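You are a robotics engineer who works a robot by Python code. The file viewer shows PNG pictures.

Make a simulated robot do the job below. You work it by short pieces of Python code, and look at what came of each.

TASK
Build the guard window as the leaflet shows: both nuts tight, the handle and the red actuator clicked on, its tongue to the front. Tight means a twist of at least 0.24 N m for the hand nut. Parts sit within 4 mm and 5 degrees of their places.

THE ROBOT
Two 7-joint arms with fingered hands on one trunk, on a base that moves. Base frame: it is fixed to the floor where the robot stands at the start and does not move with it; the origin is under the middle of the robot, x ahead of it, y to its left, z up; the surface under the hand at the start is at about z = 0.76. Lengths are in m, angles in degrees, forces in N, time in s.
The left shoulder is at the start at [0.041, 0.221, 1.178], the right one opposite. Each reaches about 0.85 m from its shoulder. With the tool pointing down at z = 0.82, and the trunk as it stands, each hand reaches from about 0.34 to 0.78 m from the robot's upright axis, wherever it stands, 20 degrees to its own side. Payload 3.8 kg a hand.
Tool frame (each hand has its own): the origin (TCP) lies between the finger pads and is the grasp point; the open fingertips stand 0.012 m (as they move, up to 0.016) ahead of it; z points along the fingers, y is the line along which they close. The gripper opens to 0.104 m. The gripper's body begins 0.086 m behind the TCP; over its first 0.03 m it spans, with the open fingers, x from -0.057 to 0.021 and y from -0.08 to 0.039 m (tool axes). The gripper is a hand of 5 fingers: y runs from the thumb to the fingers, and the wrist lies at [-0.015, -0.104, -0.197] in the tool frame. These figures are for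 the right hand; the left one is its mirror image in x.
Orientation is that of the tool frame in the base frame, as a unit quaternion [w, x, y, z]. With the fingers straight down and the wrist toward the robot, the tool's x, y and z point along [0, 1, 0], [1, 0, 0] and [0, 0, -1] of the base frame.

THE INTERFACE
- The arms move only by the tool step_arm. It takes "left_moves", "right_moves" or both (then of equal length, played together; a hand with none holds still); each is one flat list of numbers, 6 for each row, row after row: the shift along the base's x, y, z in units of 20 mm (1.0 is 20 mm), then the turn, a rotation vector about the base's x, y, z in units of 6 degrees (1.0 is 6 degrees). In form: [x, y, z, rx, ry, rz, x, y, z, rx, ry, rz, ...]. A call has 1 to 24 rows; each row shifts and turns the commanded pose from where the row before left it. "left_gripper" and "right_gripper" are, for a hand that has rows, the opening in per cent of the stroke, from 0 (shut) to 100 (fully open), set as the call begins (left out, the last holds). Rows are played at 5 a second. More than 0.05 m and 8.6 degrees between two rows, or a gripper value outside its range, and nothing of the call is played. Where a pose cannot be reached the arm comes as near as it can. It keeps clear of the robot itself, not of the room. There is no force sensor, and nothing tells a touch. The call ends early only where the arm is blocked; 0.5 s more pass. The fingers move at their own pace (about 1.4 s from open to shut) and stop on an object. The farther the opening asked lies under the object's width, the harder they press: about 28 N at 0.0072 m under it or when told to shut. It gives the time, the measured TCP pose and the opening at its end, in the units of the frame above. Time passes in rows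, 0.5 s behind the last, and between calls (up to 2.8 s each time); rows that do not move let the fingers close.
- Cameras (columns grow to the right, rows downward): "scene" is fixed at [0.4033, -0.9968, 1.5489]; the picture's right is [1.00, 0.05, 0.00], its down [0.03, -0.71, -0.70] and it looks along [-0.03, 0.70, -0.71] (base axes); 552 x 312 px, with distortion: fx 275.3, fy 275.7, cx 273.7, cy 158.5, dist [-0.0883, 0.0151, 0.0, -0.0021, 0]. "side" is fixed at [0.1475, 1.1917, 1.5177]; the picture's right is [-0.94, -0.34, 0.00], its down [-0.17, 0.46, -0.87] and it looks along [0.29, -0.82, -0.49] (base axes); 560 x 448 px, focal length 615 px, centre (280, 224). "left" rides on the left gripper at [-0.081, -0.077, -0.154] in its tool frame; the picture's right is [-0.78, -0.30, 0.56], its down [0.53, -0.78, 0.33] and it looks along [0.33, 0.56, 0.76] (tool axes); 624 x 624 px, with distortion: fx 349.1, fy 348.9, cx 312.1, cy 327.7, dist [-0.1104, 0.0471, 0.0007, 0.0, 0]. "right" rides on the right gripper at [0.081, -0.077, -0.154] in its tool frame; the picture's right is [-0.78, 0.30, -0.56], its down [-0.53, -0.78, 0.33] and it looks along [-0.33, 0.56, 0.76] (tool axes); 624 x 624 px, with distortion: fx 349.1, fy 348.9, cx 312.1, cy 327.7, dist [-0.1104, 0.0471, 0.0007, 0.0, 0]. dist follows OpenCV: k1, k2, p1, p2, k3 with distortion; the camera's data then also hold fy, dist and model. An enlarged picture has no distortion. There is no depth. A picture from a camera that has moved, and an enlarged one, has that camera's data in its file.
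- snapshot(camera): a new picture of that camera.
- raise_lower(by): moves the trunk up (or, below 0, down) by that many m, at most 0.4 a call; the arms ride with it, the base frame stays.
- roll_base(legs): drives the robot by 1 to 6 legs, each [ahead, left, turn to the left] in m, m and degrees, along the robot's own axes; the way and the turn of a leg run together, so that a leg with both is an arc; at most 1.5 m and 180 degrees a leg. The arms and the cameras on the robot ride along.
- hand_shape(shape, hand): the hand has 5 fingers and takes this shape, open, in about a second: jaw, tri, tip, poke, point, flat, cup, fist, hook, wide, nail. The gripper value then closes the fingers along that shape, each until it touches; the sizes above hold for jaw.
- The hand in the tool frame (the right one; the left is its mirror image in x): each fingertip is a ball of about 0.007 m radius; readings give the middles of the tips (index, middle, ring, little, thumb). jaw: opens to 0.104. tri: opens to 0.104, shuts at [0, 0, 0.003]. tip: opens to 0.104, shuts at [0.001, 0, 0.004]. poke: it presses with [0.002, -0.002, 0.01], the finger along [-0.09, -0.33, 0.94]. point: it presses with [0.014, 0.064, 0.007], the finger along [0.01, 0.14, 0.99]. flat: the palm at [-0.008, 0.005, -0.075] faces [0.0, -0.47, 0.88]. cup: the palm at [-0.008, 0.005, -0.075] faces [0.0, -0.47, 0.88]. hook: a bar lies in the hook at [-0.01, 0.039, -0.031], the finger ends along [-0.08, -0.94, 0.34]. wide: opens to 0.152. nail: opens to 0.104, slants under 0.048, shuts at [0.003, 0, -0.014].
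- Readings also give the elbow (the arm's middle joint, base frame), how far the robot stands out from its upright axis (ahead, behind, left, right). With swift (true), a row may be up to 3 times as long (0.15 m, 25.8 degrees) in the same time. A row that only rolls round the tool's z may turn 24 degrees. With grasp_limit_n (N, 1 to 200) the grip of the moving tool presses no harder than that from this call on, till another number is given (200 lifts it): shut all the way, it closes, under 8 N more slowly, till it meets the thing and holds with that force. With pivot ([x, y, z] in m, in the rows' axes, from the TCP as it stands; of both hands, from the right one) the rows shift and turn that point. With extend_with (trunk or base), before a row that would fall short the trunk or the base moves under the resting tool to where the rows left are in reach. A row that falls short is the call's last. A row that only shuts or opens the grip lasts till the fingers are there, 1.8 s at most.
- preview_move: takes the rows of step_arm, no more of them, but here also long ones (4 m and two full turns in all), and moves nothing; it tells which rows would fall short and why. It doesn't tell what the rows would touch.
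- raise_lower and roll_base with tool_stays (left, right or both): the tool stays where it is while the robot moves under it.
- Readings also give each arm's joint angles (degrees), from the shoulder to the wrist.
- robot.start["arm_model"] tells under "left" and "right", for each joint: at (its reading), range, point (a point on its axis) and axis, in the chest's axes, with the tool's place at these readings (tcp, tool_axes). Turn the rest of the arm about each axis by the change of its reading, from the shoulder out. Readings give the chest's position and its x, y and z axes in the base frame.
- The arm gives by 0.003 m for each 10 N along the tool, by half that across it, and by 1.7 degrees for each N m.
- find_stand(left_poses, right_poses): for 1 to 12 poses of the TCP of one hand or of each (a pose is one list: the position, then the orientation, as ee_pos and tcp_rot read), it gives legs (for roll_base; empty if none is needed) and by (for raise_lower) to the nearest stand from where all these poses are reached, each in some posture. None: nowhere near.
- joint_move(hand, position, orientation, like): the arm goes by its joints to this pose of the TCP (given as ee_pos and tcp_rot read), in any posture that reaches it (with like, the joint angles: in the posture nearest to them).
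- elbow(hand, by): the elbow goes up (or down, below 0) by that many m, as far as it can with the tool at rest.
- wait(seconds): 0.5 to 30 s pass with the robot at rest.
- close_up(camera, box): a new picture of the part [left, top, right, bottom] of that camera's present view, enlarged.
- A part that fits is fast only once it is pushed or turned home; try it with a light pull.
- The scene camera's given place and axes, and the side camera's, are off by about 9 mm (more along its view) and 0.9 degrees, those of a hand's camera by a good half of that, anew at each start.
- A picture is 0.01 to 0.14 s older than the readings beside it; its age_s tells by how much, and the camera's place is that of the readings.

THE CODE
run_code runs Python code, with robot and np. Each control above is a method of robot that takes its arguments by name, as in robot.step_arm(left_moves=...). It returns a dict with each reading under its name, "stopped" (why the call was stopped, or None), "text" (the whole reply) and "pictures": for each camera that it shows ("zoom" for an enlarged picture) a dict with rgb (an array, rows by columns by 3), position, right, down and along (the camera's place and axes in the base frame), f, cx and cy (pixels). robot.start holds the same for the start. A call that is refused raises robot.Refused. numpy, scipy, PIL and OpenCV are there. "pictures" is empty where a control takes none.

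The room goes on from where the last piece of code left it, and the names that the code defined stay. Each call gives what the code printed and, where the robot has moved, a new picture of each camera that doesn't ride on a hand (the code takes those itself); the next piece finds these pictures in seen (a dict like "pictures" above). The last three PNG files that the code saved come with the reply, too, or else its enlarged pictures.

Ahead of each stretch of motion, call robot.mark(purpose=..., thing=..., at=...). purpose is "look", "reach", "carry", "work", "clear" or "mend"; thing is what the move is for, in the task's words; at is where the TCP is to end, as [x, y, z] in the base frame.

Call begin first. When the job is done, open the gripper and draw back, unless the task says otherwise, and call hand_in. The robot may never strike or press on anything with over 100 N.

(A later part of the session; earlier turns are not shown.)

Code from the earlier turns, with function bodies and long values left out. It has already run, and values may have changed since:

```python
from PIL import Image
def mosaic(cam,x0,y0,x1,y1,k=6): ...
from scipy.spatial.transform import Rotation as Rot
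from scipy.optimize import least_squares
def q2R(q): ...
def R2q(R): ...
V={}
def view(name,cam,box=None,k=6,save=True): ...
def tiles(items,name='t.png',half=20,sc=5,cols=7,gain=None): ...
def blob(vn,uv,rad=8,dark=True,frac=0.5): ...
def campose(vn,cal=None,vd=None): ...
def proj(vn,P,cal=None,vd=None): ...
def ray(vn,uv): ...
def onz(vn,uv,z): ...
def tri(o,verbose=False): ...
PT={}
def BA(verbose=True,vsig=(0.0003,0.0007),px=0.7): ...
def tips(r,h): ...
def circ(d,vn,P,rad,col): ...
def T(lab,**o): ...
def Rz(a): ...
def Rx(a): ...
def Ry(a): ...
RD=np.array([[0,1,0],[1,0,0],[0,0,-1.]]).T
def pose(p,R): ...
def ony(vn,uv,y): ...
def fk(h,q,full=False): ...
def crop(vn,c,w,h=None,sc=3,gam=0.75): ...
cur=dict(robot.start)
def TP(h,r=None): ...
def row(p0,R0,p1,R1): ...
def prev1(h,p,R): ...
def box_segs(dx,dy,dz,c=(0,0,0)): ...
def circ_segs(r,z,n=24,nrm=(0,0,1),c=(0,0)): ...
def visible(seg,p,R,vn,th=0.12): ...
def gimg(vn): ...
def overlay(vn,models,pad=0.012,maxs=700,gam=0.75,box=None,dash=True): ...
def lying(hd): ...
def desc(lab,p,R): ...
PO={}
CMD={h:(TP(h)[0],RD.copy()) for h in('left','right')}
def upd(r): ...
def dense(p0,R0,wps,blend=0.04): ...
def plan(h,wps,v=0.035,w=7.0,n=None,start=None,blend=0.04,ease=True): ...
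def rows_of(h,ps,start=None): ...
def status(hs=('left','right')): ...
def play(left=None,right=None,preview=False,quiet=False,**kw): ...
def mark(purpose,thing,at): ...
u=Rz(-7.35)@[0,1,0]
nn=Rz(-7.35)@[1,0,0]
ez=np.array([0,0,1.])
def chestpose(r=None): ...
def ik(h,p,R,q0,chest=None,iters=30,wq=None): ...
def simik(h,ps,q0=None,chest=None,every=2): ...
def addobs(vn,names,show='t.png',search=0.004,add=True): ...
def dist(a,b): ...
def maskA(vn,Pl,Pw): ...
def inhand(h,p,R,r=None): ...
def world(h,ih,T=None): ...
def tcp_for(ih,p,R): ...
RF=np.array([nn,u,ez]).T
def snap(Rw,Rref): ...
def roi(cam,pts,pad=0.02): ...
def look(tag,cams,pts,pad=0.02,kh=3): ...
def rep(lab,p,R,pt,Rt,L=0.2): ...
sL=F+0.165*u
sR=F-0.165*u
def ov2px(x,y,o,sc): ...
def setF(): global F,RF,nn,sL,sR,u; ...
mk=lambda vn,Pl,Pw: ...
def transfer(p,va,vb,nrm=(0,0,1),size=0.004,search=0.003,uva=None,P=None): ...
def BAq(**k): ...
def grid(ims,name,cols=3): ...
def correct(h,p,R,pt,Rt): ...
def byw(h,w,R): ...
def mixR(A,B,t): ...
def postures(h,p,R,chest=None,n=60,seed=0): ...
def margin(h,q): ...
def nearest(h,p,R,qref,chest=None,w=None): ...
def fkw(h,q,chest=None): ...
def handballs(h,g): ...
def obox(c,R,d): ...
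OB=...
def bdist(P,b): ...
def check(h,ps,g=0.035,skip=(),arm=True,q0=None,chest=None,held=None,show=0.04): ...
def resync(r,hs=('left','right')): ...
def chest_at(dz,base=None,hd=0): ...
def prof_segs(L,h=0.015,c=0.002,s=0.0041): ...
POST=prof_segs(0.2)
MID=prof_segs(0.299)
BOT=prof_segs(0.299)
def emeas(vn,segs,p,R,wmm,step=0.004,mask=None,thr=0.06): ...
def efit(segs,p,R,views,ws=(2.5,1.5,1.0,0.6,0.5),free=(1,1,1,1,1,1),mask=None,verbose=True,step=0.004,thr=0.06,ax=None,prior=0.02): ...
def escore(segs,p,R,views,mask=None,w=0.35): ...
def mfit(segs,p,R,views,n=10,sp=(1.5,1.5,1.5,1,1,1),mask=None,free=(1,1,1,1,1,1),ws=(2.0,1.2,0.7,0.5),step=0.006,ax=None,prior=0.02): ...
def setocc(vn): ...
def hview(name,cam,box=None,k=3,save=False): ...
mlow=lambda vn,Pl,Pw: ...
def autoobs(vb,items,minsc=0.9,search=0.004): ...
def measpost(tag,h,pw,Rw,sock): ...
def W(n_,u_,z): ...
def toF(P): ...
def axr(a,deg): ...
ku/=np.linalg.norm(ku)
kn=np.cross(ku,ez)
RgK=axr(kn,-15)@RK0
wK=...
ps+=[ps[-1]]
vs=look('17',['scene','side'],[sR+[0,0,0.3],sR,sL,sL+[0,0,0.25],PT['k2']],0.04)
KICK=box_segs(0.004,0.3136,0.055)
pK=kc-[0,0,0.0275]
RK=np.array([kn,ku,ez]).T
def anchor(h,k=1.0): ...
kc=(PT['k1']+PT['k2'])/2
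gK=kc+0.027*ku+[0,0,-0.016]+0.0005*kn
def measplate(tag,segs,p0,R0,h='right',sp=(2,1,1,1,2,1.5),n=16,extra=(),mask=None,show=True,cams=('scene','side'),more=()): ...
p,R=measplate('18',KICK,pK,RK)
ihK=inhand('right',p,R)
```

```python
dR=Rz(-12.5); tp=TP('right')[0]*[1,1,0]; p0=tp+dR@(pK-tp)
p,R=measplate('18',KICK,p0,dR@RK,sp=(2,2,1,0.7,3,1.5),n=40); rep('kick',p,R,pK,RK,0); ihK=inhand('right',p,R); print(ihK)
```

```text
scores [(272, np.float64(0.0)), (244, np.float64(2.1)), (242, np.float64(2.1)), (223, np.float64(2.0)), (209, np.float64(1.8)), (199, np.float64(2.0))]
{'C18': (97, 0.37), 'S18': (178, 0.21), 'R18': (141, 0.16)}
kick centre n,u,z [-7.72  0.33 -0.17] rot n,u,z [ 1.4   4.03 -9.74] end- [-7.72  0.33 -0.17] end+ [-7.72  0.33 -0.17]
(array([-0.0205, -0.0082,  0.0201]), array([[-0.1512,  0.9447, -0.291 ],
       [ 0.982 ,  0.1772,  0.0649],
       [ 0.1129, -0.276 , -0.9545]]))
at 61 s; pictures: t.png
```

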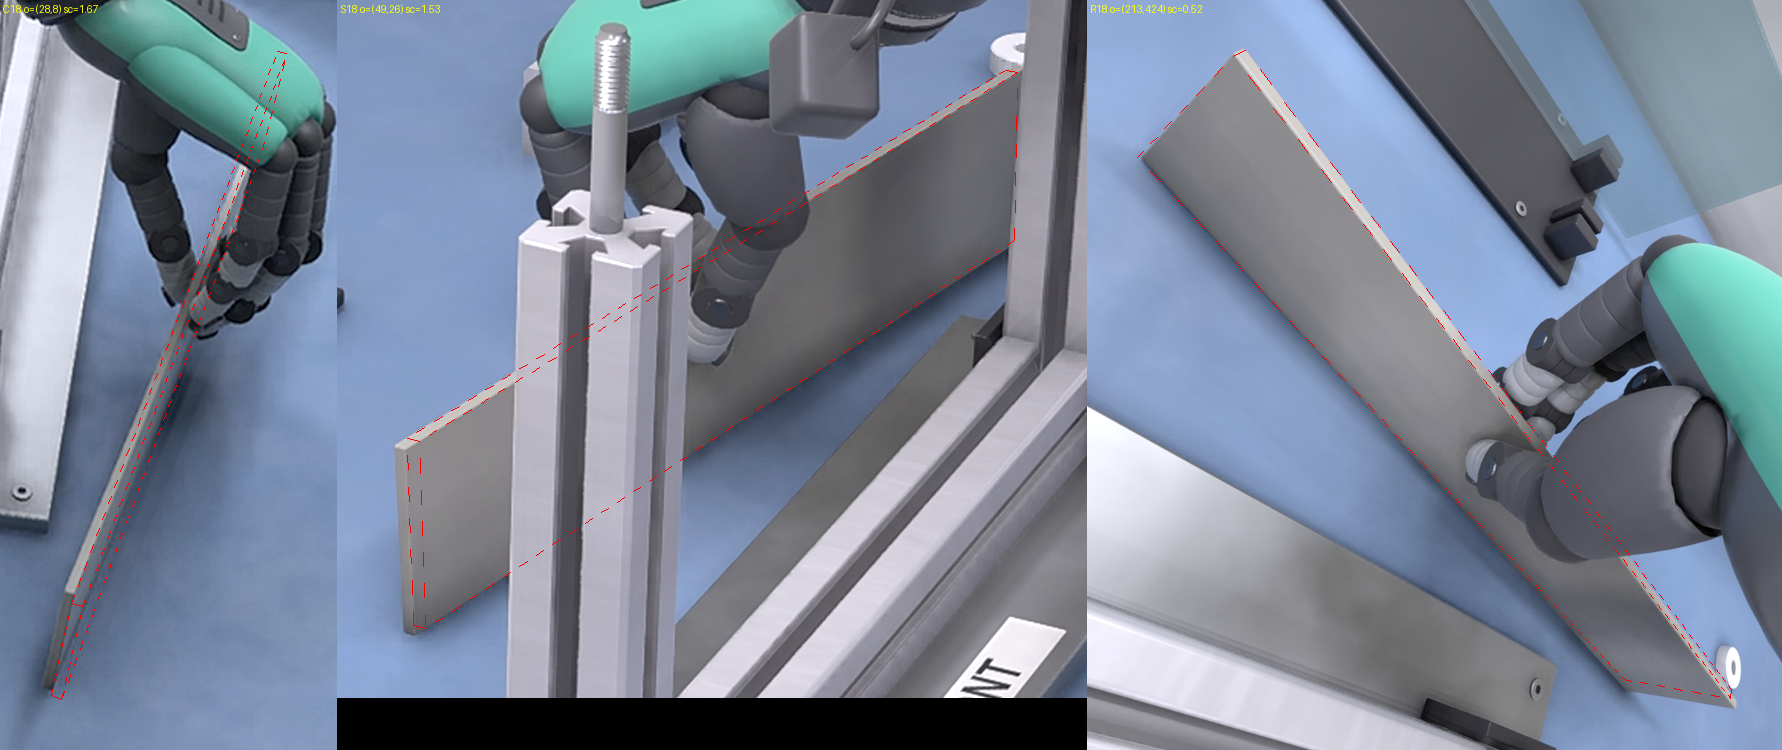

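```python
_ov=overlay
import inspect
def overlay(vn,models,pad=0.012,maxs=700,gam=0.75,box=None,dash=True):
    uv=[]; cp,cR=campose(vn)
    for segs,p,R in models[:1]:
        for sg in segs:
            for t in np.linspace(0,1,5):
                P=p+R@(sg[0]+t*(sg[1]-sg[0]))
                if (P-cp)@cR[:,2]>0.03: uv.append(proj(vn,P))
    H,W_=V[vn]['rgb'].shape[:2]
    if box is None:
        uv=np.array(uv); pd=pad*V[vn]['f']/np.linalg.norm(models[0][1]-cp)
        box=list(np.maximum(uv.min(0)-pd,0))+list(np.minimum(uv.max(0)+pd,[W_,H]))
    lo=np.array(box[:2],float); hi=np.array(box[2:],float); sc=min(5,maxs/(hi-lo).max())
    im=_ov(vn,models,pad,maxs,gam,box,dash) if models else None
    im.info['map']=(vn,lo,sc); return im
LAST={}
def grid(ims,name,cols=3):
    rows=[ims[i:i+cols] for i in range(0,len(ims),cols)]
    out=Image.new('RGB',(max(sum(i.width for i in r) for r in rows),sum(max(i.height for i in r) for r in rows))); y=0; LAST[name]=[]
    for r in rows:
        x=0
        for im in r:
            out.paste(im,(x,y))
            if 'map' in im.info: LAST[name].append((x,y,im.width,im.height)+im.info['map'])
            x+=im.width
        y+=max(i.height for i in r)
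    out.save(name)
def G2(x,y,name='t.png'):
    for x0,y0,w,h,vn,lo,sc in LAST[name]:
        if x0<=x<x0+w and y0<=y<y0+h: return vn,lo+(np.array([x-x0,y-y0])+0.5)/sc-0.5
def pnp(p,R,obs,name='t.png',free=(1,1,1,1,1,1)):
    O=[(np.array(P,float),)+(G2(*xy,name) if len(xy)==2 and not isinstance(xy[0],str) else (xy[0],np.array(xy[1]))) for P,xy in obs]; fr=np.array(free,bool)
    def mv(y):
        x=np.zeros(6); x[fr]=y; return p+x[:3]*1e-3,Rot.from_rotvec(x[3:]*1e-2).as_matrix()@R
    def f(y):
        pp,RR=mv(y); return np.concatenate([proj(vn,pp+RR@P)-uv for P,vn,uv in O]+[y*0.02])
    s=least_squares(f,np.zeros(fr.sum())); print('pnp px',s.fun[:2*len(O)].round(1)); return mv(s.x)
LAST['t.png']=[(0,0,337,750,'C18',np.array([28,8.]),1.67),(337,0,750,700,'S18',np.array([49,26.]),1.53),(1087,0,700,750,'R18',np.array([213,424.]),0.522)]
a,b,c=0.002,0.1568,0.0275
p,R=pnp(p,R,[((0,-b,c),(69,593)),((0,-b,-c),(50,688)),((0,b,c),(401,446)),((0,b,-c),(410,632)),((-a,b,c),(1234,55)),((-a,b,-c),(1139,157)),((-a,-b,-c),(1629,690)),((0,-b,c),(1735,706))])
p,R=efit(KICK,p,R,['C18','S18','R18'],ws=(1.5,1,0.6,0.5)); rep('kick',p,R,pK,RK,0); ihK=inhand('right',p,R); print(ihK)
grid([overlay(vn,[(KICK,p,R)],maxs=700,pad=0.02) for vn in ['C18','S18','R18']],'t.png',3)
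```

```text
pnp px [-0.7  1.3 -2.   0.9  2.6  1.1  2.2  1.4 -1.2 -1.8  2.7  0.3 -2.6  1.1  2.2 -1.9]
{'C18': (130, 0.26), 'S18': (154, 0.21), 'R18': (162, 0.08)}
kick centre n,u,z [-8.16  1.33 -0.17] rot n,u,z [  0.16   4.66 -11.09] end- [-8.16  1.33 -0.17] end+ [-8.16  1.33 -0.17]
(array([-0.0195, -0.0086,  0.0198]), array([[-0.1718,  0.9468, -0.2721],
       [ 0.9768,  0.1996,  0.0778],
       [ 0.128 , -0.2524, -0.9591]]))
at 61 s; pictures: t.png
```

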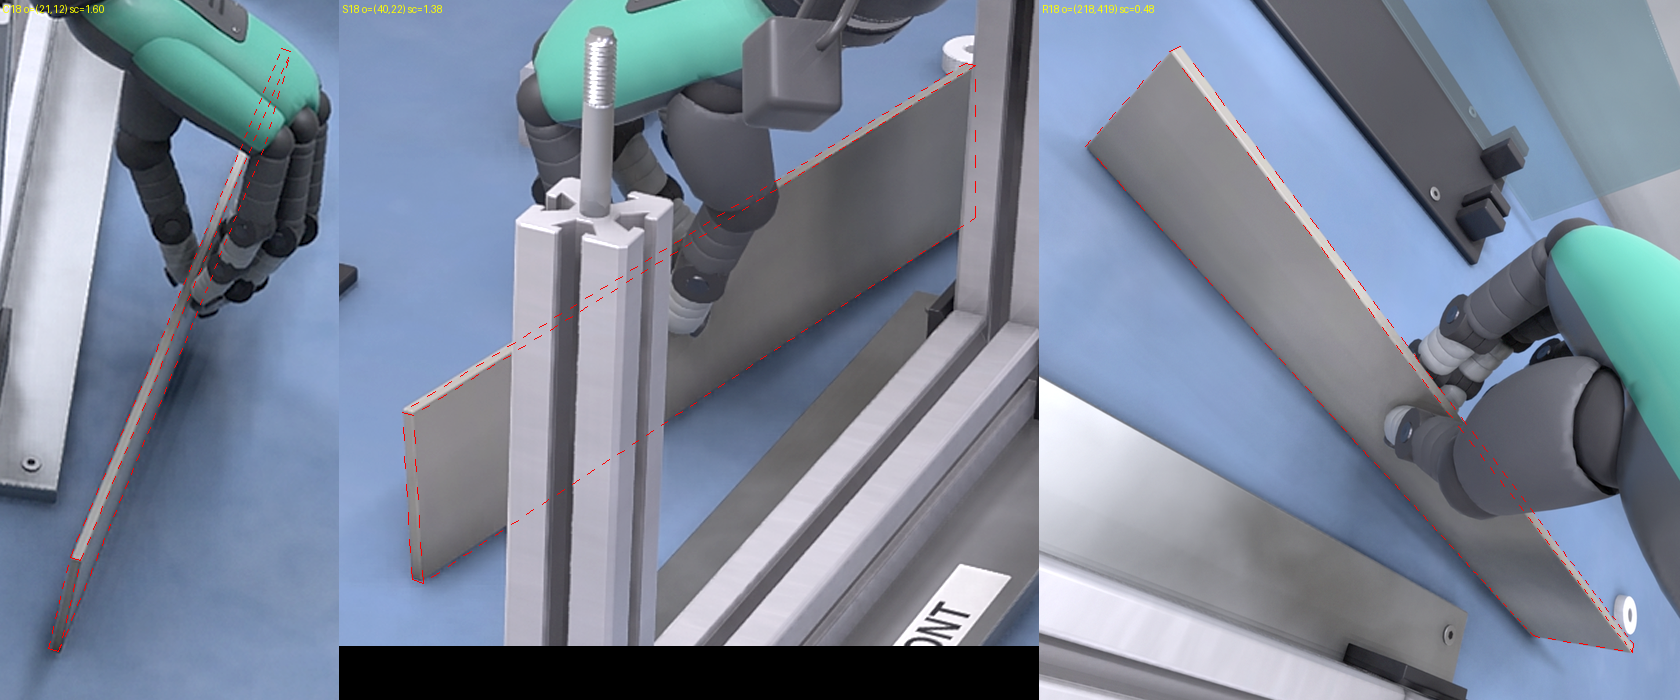

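```python
def boxpts(dx,dy,dz,n=13): return np.array([[x,y,z] for x in(-dx/2,dx/2) for y in np.linspace(-dy/2,dy/2,n) for z in(-dz/2,dz/2)])
heldK=boxpts(0.004,0.3136,0.055,25)@ihK[1].T+ihK[0]
tp,tR=tcp_for(ihK,W(0.04,0,0.985+0.0275),RF)
c0,cR=CMD['right']
ps=plan('right',[(c0+[0,0.003,0.035],cR,0.02),(tp+0.03*nn-0.03*u-[0,0,0.06],tR,0.05),(tp,tR)],v=0.025,w=4); ps+=[ps[-1]]*2
check('right',ps,g=0.008,held=heldK,skip=('kick',),show=0.05); t=robot.preview_move(right_moves=rows_of('right',ps))['text']; print(t)
if 'every row' in t:
    mark('carry','kick plate',tcp_for(ihK,W(0,0,0.790+0.0275),RF)[0])
    play(None,ps); print(cur['right_fingertips'])
    pw,Rw=world('right',ihK)
    POSTS=[(POST,sR+[0,0,0.1],RF),(POST,sL+[0,0,0.1],RF)]
    p,R=measplate('19',KICK,pw,Rw,sp=(2,1,2,1.5,3,2),n=40,more=POSTS)
    def repP(lab,p,R,hl=0.1568,hh=0.0275):
        f=lambda P:(toF(p+R@np.array(P))*1e3).round(1)
        print(lab,'centre',f((0,0,0)),'rot',np.degrees(RF.T@Rot.from_matrix(R@RF.T).as_rotvec()).round(2),'| R bot',f((0,-hl,-hh)),'L bot',f((0,hl,-hh)),'R top',f((0,-hl,hh)),'L top',f((0,hl,hh)))
    repP('pred',pw,Rw); repP('meas',p,R)
```

```text
clear: {'table': (11, 0, 'held'), 'postL': (28, 12, 'held'), 'studL': (34, 12, 'held'), 'postR': (23, 0, 'hand29'), 'studR': (28, 0, 'fore')} | q_end [  35.   -3.  -51.  104.  -17. -108.   34.] min margin 7 err 0.0
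every row is in reach
right fingertips at the last pose, as now bent (base frame): [[0.497, -0.035, 1.021], [0.495, -0.051, 1.028], [0.494, -0.067, 1.035], [0.494, -0.078, 1.051], [0.484, -0.04, 1.025]]
t 63.9 15 rows
right [ 0.4896 -0.04    1.0287] err mm [-1.4  0.2  1.8] deg [-0.29  0.29 -0.02] w 0.0 elbow [0.2454, -0.2684, 1.0506] q [37.5, -1.7, -53.5, 104.5, -13.4, -109.0, 37.2]
[[0.0062, 0.0063, 0.0041], [-0.0109, 0.0039, 0.0043], [-0.0274, 0.0006, 0.0004], [-0.0419, 0.0022, -0.0118], [0.0016, -0.0065, 0.0015]]
scores [(403, np.float64(0.0)), (403, np.float64(0.0)), (403, np.float64(0.0)), (328, np.float64(4.5)), (328, np.float64(4.5)), (291, np.float64(1.7))]
{'C19': (136, 0.15), 'S19': (128, 0.27), 'R19': (155, 0.05)}
pred centre [  38.5   -0.1 1014.5] rot [-0.33  0.26 -0.02] | R bot [  38.3 -157.1  987.9] L bot [ 38.4 156.5 986.1] R top [  38.5 -156.7 1042.9] L top [  38.7  156.9 1041.1]
meas centre [  39.4    0.3 1015.9] rot [-0.35  0.44 -1.34] | R bot [  35.6 -156.6  989.4] L bot [ 42.9 156.9 987.5] R top [  36.  -156.2 1044.4] L top [  43.3  157.3 1042.5]
at 64 s; pictures: scene, side, t.png
```

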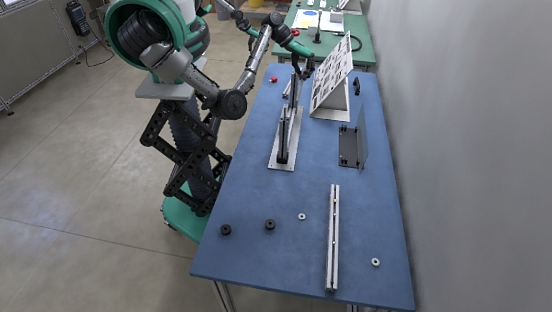

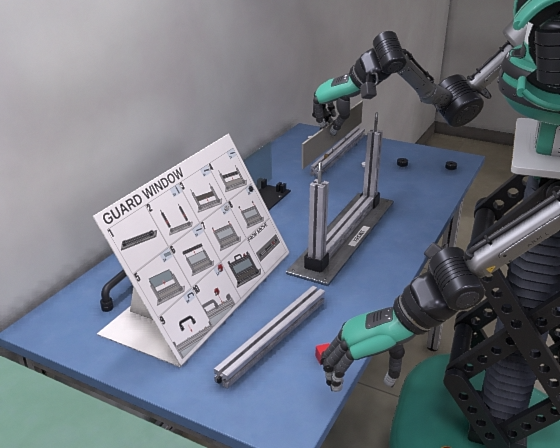

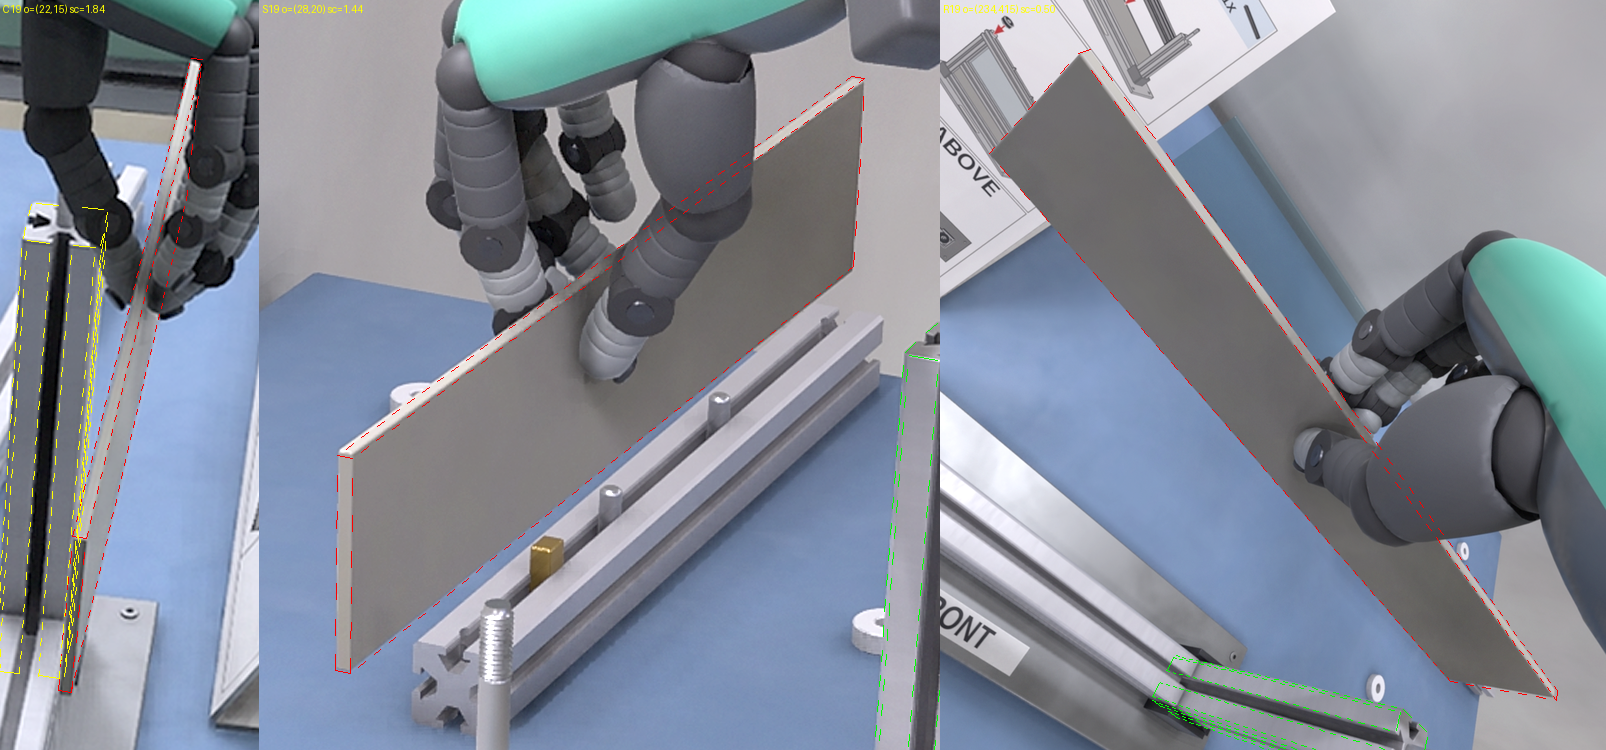

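```python
ihK=inhand('right',p,R); pKm,RKm=p,R
vs=look('20',['scene','side'],[sR+[0,0,0.26],sR,sL,sL+[0,0,0.26]],0.04)
mpost=lambda vn,Pl,Pw:Pw[2]<0.80
pR_,RR_=mfit(POST,sR+[0,0,0.1],RF,vs+['R19'],free=(1,1,0,0,0,1),sp=(0.7,0.7,0,0,0,1),ax=RF,mask=mpost); rep('postR',pR_,RR_,sR+[0,0,0.1],RF)
pL_,RL_=mfit(POST,sL+[0,0,0.1],RF,vs+['R14'],free=(1,1,0,0,0,1),sp=(0.7,0.7,0,0,0,1),ax=RF,mask=mpost); rep('postL',pL_,RL_,sL+[0,0,0.1],RF)
def stud_segs(r=0.003,z=0.15): return circ_segs(r,z,12)
def around(vn,P,half,models,maxs=450,gam=0.7):
    uv=proj(vn,P); w=half*V[vn]['f']/((P-campose(vn)[0])@campose(vn)[1][:,2])
    return overlay(vn,models,box=[uv[0]-w,uv[1]-w,uv[0]+w,uv[1]+w],maxs=maxs,gam=gam)
PS_=POST+stud_segs()
grid([around(vn,sR+[0,0,0.218],0.04,[(PS_,pR_,RR_)]) for vn in vs+['R19']]+[around(vn,sL+[0,0,0.218],0.04,[(PS_,pL_,RL_)]) for vn in ['C10','S20','R14']],'t.png')
```

```text
scores [(551, np.float64(0.0)), (520, np.float64(0.3)), (519, np.float64(0.3)), (516, np.float64(0.3)), (505, np.float64(0.0)), (505, np.float64(0.0))]
{'C20': (210, 0.43), 'S20': (353, 0.33), 'R19': (125, 0.18)}
postR centre n,u,z [ 0.37 -0.31  0.  ] rot n,u,z [0.   0.   0.09] end- [ 0.37 -0.31  0.  ] end+ [ 0.37 -0.31  0.  ]
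scores [(685, np.float64(0.0)), (685, np.float64(0.0)), (682, np.float64(0.0)), (682, np.float64(0.0)), (682, np.float64(0.0)), (682, np.float64(0.0))]
{'C20': (228, 0.69), 'S20': (367, 0.32), 'R14': (259, 0.19)}
postL centre n,u,z [ 0.08 -0.38  0.  ] rot n,u,z [ 0.    0.   -1.72] end- [ 0.08 -0.38  0.  ] end+ [ 0.08 -0.38  0.  ]
at 64 s; pictures: t.png
```

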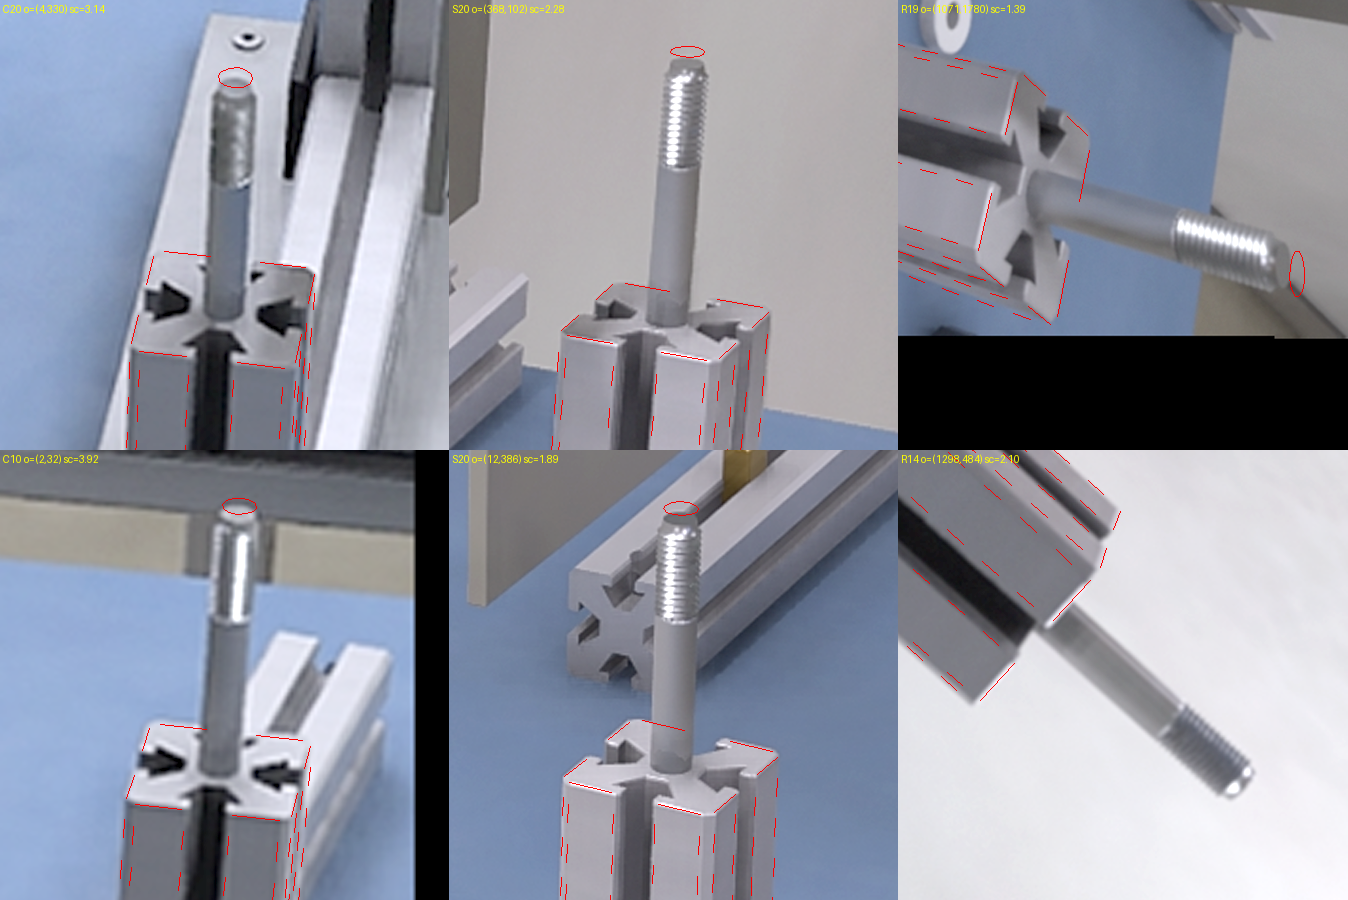

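```python
POSTS=[(POST,pR_,RR_),(POST,pL_,RL_)]
N0,U0=0.00022,-0.00035
tp,tR=correct('right',pKm,RKm,W(N0,U0,0.9765+0.0275),RF)
ps=plan('right',[(tp+[0,0,0.005]+0.012*nn,tR,0.01),(tp,tR)],v=0.012,w=1); ps+=[ps[-1]]*2
play(None,ps)
pw,Rw=world('right',ihK)
def ends(tag,segs,p,R,hl,z,half=0.03,hand='R',name='t.png'):
    M=[(segs,p,R)]+POSTS
    ims=[]
    for sgn in(-1,1):
        P=W(0,sgn*hl,z)
        for vn in ['C'+tag,'S'+tag,hand+tag]:
            uv=proj(vn,P); H,W_=V[vn]['rgb'].shape[:2]
            if 0<uv[0]<W_ and 0<uv[1]<H: ims.append(around(vn,P,half,M))
    grid(ims,name)
p,R=measplate('21',KICK,pw,Rw,sp=(1,1,1,0.5,1,0.5),n=16,show=False,extra=[W(0,-0.165,0.93),W(0,0.165,0.93)])
repP('pred',pw,Rw); repP('meas',p,R); ends('21',KICK,p,R,0.157,0.975)
```

```text
t 65.5 7 rows
right [ 0.4514 -0.0355  1.016 ] err mm [0.  0.3 0.9] deg [-0.3   0.14 -0.04] w 0.0 elbow [0.2289, -0.2764, 1.0396] q [33.0, 0.1, -57.7, 111.0, -16.2, -111.0, 39.0]
scores [(437, np.float64(0.0)), (436, np.float64(0.0)), (435, np.float64(0.0)), (435, np.float64(0.0)), (435, np.float64(0.0)), (435, np.float64(0.0))]
{'C21': (139, 0.28), 'S21': (169, 0.11), 'R21': (161, 0.05)}
pred centre [   1.7    0.  1003. ] rot [ 0.02 -0.14 -0.01] | R bot [   1.7 -156.8  975.5] L bot [  1.8 156.8 975.6] R top [   1.6 -156.8 1030.5] L top [   1.7  156.8 1030.6]
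meas centre [   0.3   -0.2 1003.2] rot [0.45 0.07 0.35] | R bot [   1.2 -156.7  974.5] L bot [ -0.7 156.8 976.9] R top [   1.3 -157.2 1029.5] L top [  -0.6  156.4 1031.9]
at 66 s; pictures: scene, side, t.png
```

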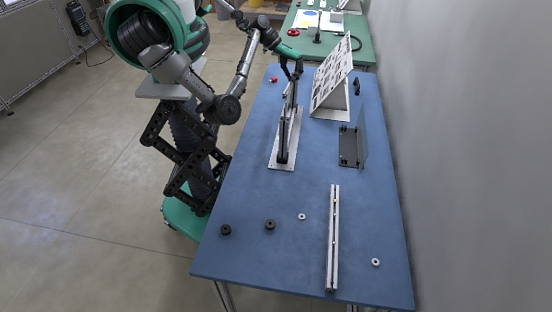

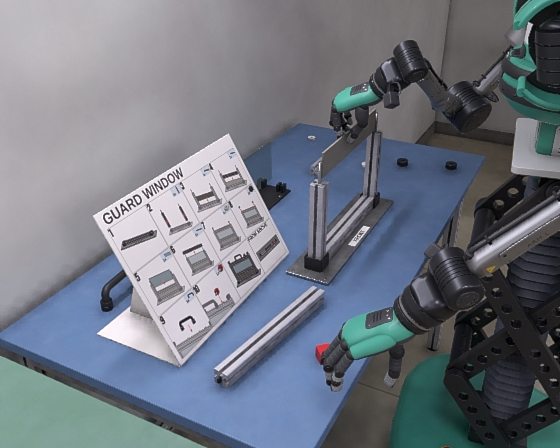

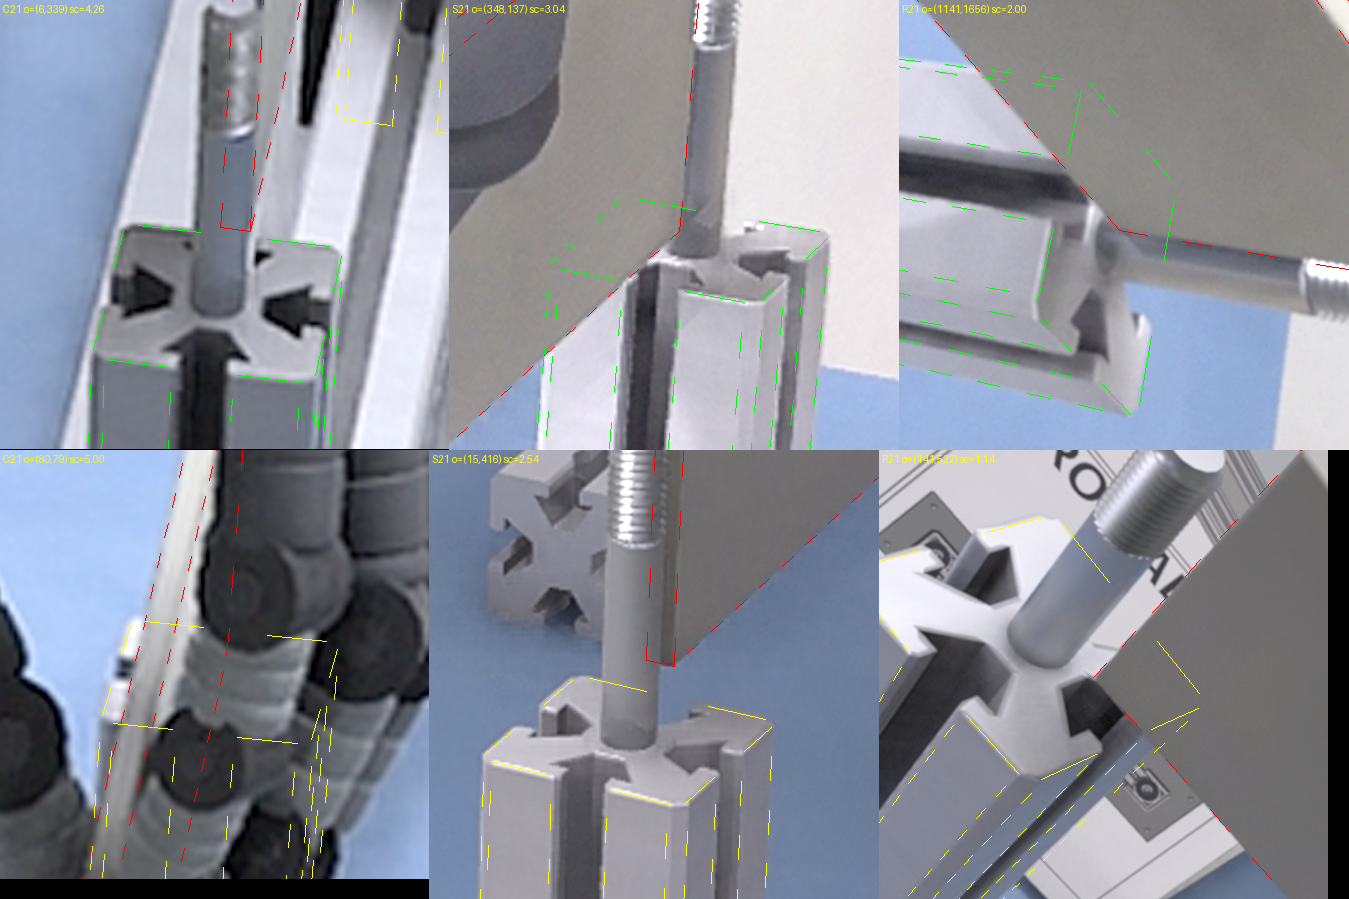

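```python
ihK=inhand('right',p,R)
tp,tR=correct('right',p,R,W(N0,U0,0.9765+0.0275),mixR(R,RF,0.8))
ps=[(tp-[0,0,z],tR) for z in (0.002,0.005,0.009,0.014,0.02)]
play(None,ps)
pw,Rw=world('right',ihK)
mslot=lambda vn,Pl,Pw:(abs(Pl[1])>0.148 and Pw[2]<0.972) or Pw[2]<0.80
p,R=measplate('22',KICK,pw,Rw,sp=(1,1,1,1,1,0.5),n=12,show=False,mask=mslot,extra=[W(0,-0.165,0.93),W(0,0.165,0.93)])
repP('pred',pw,Rw); repP('meas',p,R); ends('22',KICK,p,R,0.157,0.965)
```

```text
t 66.9 5 rows
right [ 0.4497 -0.0368  0.9961] err mm [-1.7 -0.8  0.3] deg [-0.27  0.15  0.31] w 0.0 elbow [0.2236, -0.2836, 1.0314] q [31.5, 1.1, -58.8, 109.7, -16.9, -108.6, 40.2]
scores [(406, np.float64(0.0)), (406, np.float64(0.0)), (399, np.float64(0.3)), (380, np.float64(1.0)), (377, np.float64(1.3)), (374, np.float64(4.2))]
{'C22': (118, 0.26), 'S22': (152, 0.12), 'R22': (146, 0.04)}
pred centre [ -1.2  -1.8 983.4] rot [0.11 0.03 0.42] | R bot [  -0.1 -158.5  955.6] L bot [ -2.3 155.1 956.3] R top [  -0.  -158.6 1010.6] L top [  -2.3  155.  1011.3]
meas centre [  0.3  -0.8 984.4] rot [-0.29 -0.61 -0.14] | R bot [   0.2 -157.7  957.7] L bot [  1.  155.9 956.1] R top [  -0.4 -157.4 1012.7] L top [   0.4  156.2 1011.1]
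at 67 s; pictures: scene, side, t.png
```

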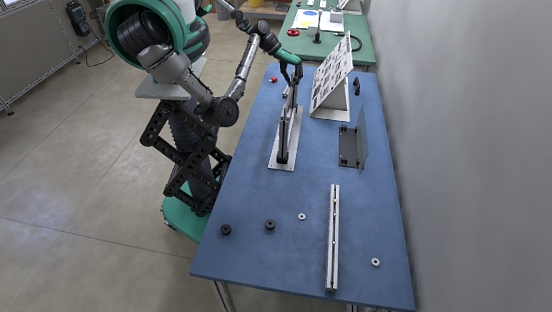

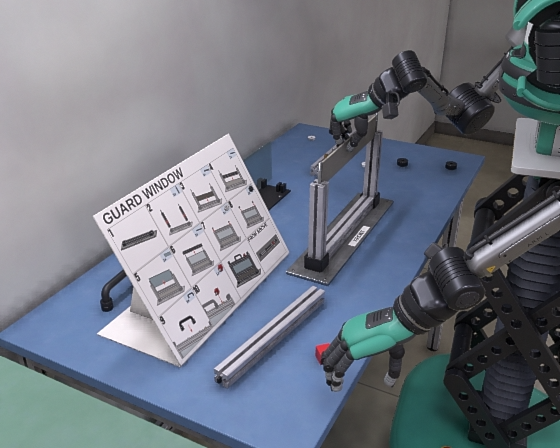

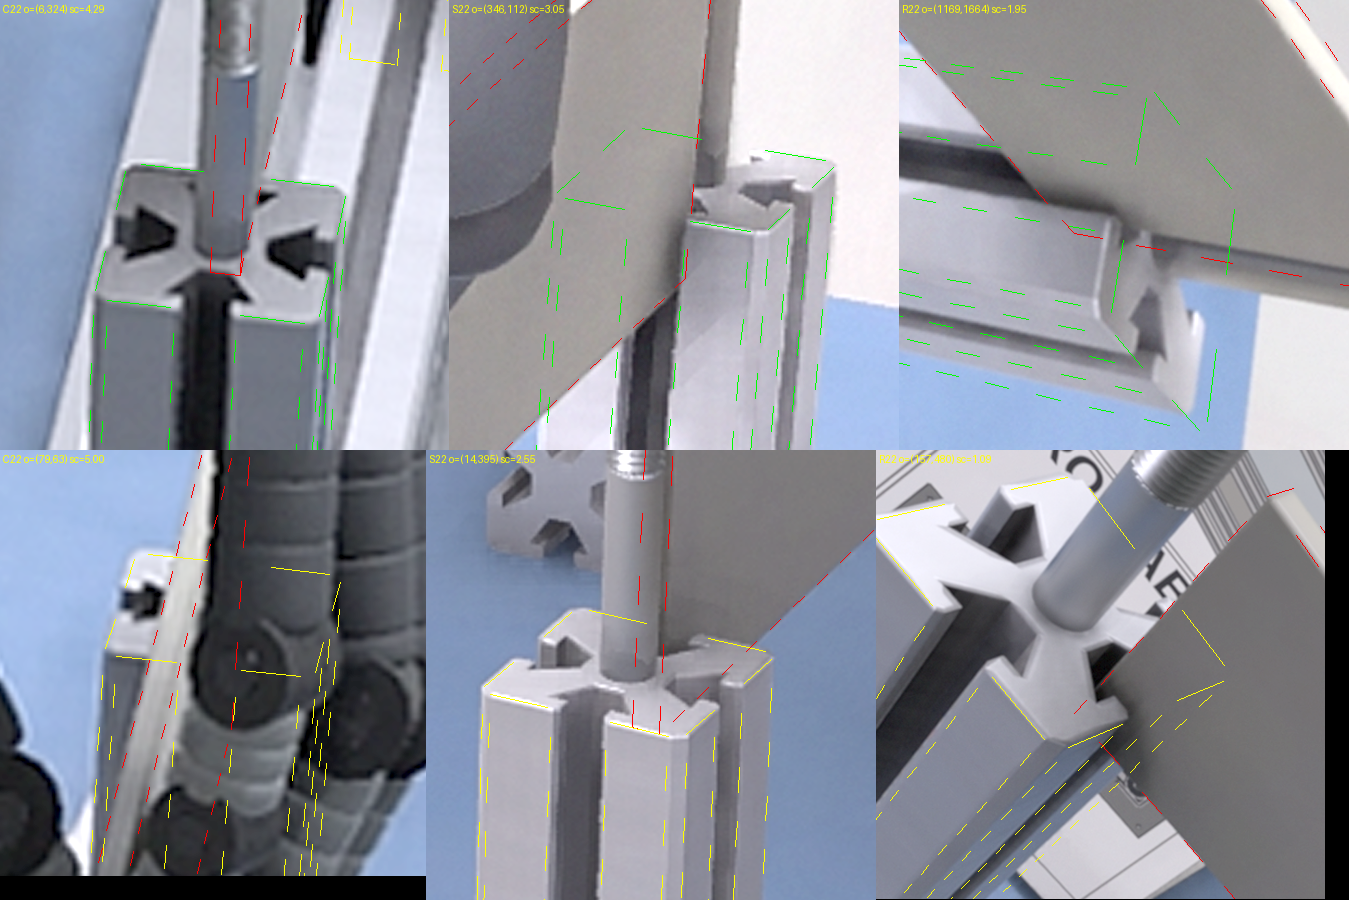

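```python
c0,cR=CMD['right']; dz=0.9569-0.7955
ps=plan('right',[(c0+0.0004*u-[0,0,dz-0.012],cR)],v=0.022)+[(c0+0.0004*u-[0,0,dz-z],cR) for z in (0.007,0.003,0,0)]
check('right',ps,g=0.008,skip=('kick',),show=0.05)
play(None,ps)
p,R=measplate('23',KICK,p-[0,0,dz],R,sp=(1,1,1.5,1,1,0.5),n=12,mask=mslot,more=[(BOT,*PO['bot'])])
repP('meas',p,R)
```

```text
clear: {'base': (22, 10, 'hand0')} | q_end [ 23.   5. -65.  92. -22. -87.  54.] min margin 8 err 0.0
t 69.5 12 rows
right [ 0.4497 -0.0351  0.8355] err mm [-1.7  0.5  1.1] deg [-0.33  0.06  0.23] w 0.0 elbow [0.1828, -0.3016, 1.0094] q [23.4, 5.6, -65.3, 92.5, -21.5, -87.0, 54.1]
scores [(165, np.float64(0.0)), (152, np.float64(6.1)), (143, np.float64(21.3)), (143, np.float64(21.4)), (142, np.float64(22.0)), (141, np.float64(22.1))]
{'C23': (80, 0.3), 'S23': (96, 0.24), 'R23': (95, 0.05)}
meas centre [-17.4  14.1 827.4] rot [ 0.26 37.04  0.04] | R bot [ -34.1 -142.6  804.7] L bot [-33.9 171.  806.1] R top [  -1.  -142.8  848.6] L top [ -0.7 170.8 850. ]
at 70 s; pictures: scene, side, t.png
```

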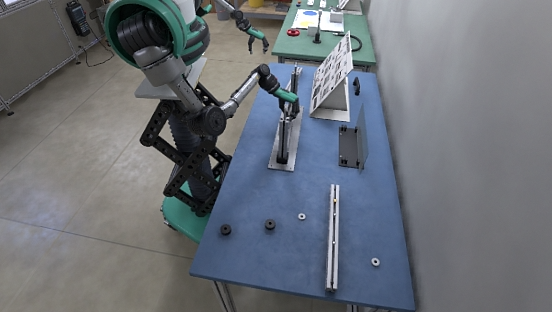

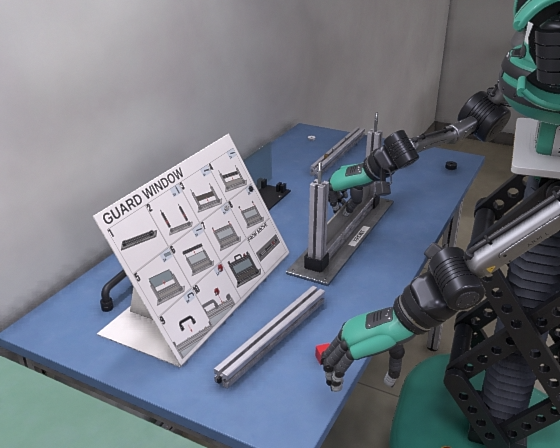

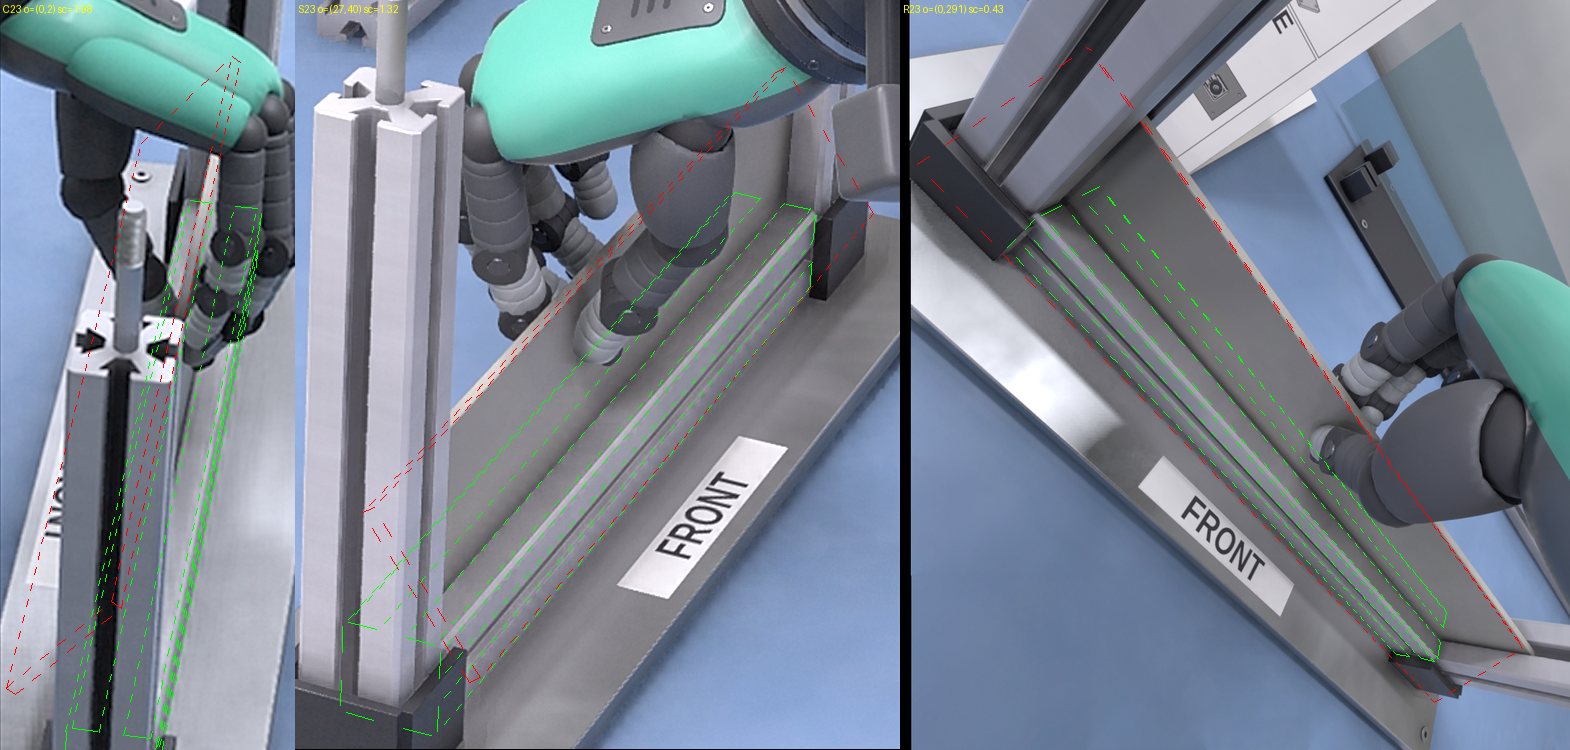

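```python
c0,cR=CMD['right']
play(None,[(c0-[0,0,0.003],cR),(c0-[0,0,0.0055],cR)])
c0,cR=CMD['right']
del OB['kick']; OB['kick']=obox(W(0,0,0.817),RF,[0.006,0.3,0.055])
pM,RM=mfit(MID,*PO['mid'],['C0','S0','L0'],free=(1,1,0,0,0,1),sp=(0.7,1,0,0,0,0.2)); desc('mid',pM,RM)
hdM=np.degrees(np.arctan2(-RM[0,2],RM[1,2]))
RgM=Rz(hdM-4)@RD; gM=pM-0.004*RM[:,2]+0.001*(Rz(hdM)@[1,0,0]); gM[2]=0.781
parkR=np.array([0.30,-0.50,0.90])
rp=plan('right',[(c0+[0,0,0.055],cR,0.03),(W(-0.09,-0.03,0.89),mixR(cR,RD,0.4),0.05),(W(-0.1,-0.25,0.87),RD,0.08),(parkR,RD)],v=0.04)
lp=plan('left',[(gM+[-0.03,0.02,0.11],RgM,0.05),(gM+[0,0,0.05],RgM)],n=len(rp))
check('right',rp[1:],g=0.022,show=0.05); check('left',lp+[(gM,RgM)],g=0.035,show=0.05); play(lp,rp,preview=True)
```

```text
t 70.4 2 rows
right [ 0.4508 -0.035   0.8299] err mm [-0.6  0.6  1. ] deg [-0.35  0.25  0.37] w 0.0 elbow [0.1823, -0.3036, 1.0114] q [23.2, 5.6, -65.4, 91.8, -21.8, -86.3, 54.5]
scores [(937, np.float64(0.0)), (929, np.float64(0.0)), (929, np.float64(0.0)), (924, np.float64(0.0)), (923, np.float64(0.0)), (886, np.float64(0.2))]
{'C0': (624, 0.43), 'S0': (450, 0.22), 'L0': (279, 0.28)}
mid [0.4702 0.3569 0.7773] axis [0.2764 0.961  0.0035] heading -16.04 x [ 0.961  -0.2763 -0.0122]
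clear: {'postR': (33, 5, 'hand20'), 'kick': (27, 0, 'hand0')} | q_end [  1. 120. -63. 132. -38. -22. 139.] min margin 1 err 0.0
clear: {'table': (9, 16, 'hand0'), 'mid': (11, 16, 'hand0'), 'act': (35, 16, 'hand25')} | q_end [  61.   74. -106.   82.  125.   -9.  -46.] min margin 27 err 0.0
16 rows; every row is in reach
left fingertips at the last pose, as now bent (base frame): [[0.502, 0.334, 0.826], [0.509, 0.35, 0.826], [0.514, 0.366, 0.83], [0.521, 0.38, 0.842], [0.436, 0.365, 0.828]]
right fingertips at the last pose, as now bent (base frame): [[0.306, -0.494, 0.897], [0.304, -0.51, 0.898], [0.301, -0.527, 0.901], [0.302, -0.542, 0.913], [0.293, -0.499, 0.899]]
at 70 s; pictures: scene, side
```

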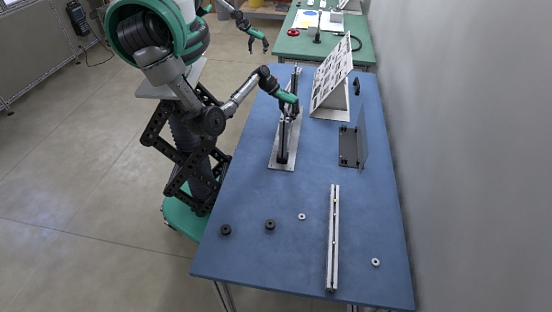

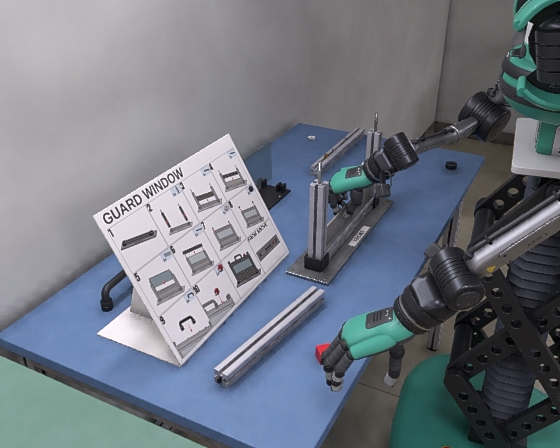

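```python
for yaw,pk in [(0,[0.31,-0.52,0.86]),(-15,[0.31,-0.55,0.86]),(15,[0.32,-0.5,0.86])]:
    rp=plan('right',[(c0+[0,0,0.05],cR,0.03),(W(-0.08,-0.02,0.875),mixR(cR,RD,0.3),0.05),(W(-0.085,-0.25,0.85),Rz(yaw/2)@RD,0.08),(np.array(pk),Rz(yaw)@RD)],v=0.04)
    check('right',rp[1:],g=0.022,show=0.05); play(None,rp,preview=True)
simik('right',rp,every=2)
```

```text
clear: {'postR': (21, 5, 'hand20'), 'studR': (48, 5, 'hand22'), 'kick': (22, 0, 'hand0')} | q_end [ -2. 112. -61. 122. -41. -21. 139.] min margin 6 err 0.0
16 rows; every row is in reach
right fingertips at the last pose, as now bent (base frame): [[0.316, -0.514, 0.857], [0.314, -0.53, 0.858], [0.311, -0.547, 0.861], [0.312, -0.562, 0.873], [0.303, -0.519, 0.859]]
clear: {'postR': (23, 5, 'hand20'), 'kick': (22, 0, 'hand0')} | q_end [-11. 114. -55. 122. -28. -28. 144.] min margin 6 err 0.0
17 rows; every row is in reach
right fingertips at the last pose, as now bent (base frame): [[0.317, -0.546, 0.857], [0.311, -0.561, 0.858], [0.303, -0.576, 0.861], [0.301, -0.591, 0.873], [0.303, -0.547, 0.859]]
clear: {'postR': (18, 5, 'hand20'), 'studR': (46, 5, 'hand22'), 'kick': (22, 0, 'hand0')} | q_end [ 16. 107. -72. 120. -49.  -7. 132.] min margin 7 err 0.0
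16 rows; every row is in reach
right fingertips at the last pose, as now bent (base frame): [[0.324, -0.493, 0.857], [0.326, -0.509, 0.858], [0.328, -0.526, 0.861], [0.332, -0.54, 0.873], [0.313, -0.501, 0.859]]
0 [ 0.451 -0.036  0.849] [ 24.   6. -65.  95. -21. -89.  53.] err 0.0 elbow [ 0.185 -0.303  1.01 ] wrist [ 0.327 -0.007  1.033]
2 [ 0.4   -0.056  0.877] [ 18.  12. -65. 110. -22. -95.  53.] err 0.0 elbow [ 0.158 -0.334  1.002] wrist [ 0.28  -0.035  1.064]
4 [ 0.357 -0.113  0.87 ] [ 10.  26. -63. 125. -19. -92.  56.] err 0.0 elbow [ 0.118 -0.406  1.009] wrist [ 0.242 -0.105  1.062]
6 [ 0.346 -0.186  0.862] [  4.  44. -55. 134. -10. -80.  60.] err 0.0 elbow [ 0.089 -0.488  1.052] wrist [ 0.236 -0.193  1.057]
8 [ 0.336 -0.26   0.855] [ -4.  65. -46. 137.  -1. -63.  67.] err 0.0 elbow [ 0.07  -0.556  1.133] wrist [ 0.231 -0.281  1.052]
10 [ 0.328 -0.334  0.853] [-11.  86. -41. 136.   0. -43.  80.] err 0.0 elbow [ 0.077 -0.591  1.236] wrist [ 0.228 -0.365  1.05 ]
12 [ 0.324 -0.409  0.856] [-11. 103. -46. 131. -15. -26. 102.] err 0.0 elbow [ 0.093 -0.59   1.317] wrist [ 0.225 -0.444  1.053]
14 [ 0.321 -0.483  0.859] [  7. 108. -64. 122. -41. -11. 125.] err 0.0 elbow [ 0.071 -0.587  1.341] wrist [ 0.223 -0.524  1.056]
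15 [ 0.32 -0.5   0.86] [ 16. 107. -72. 120. -49.  -7. 132.] err 0.0 elbow [ 0.058 -0.588  1.338] wrist [ 0.223 -0.541  1.057]
at 70 s; pictures: scene, side
```

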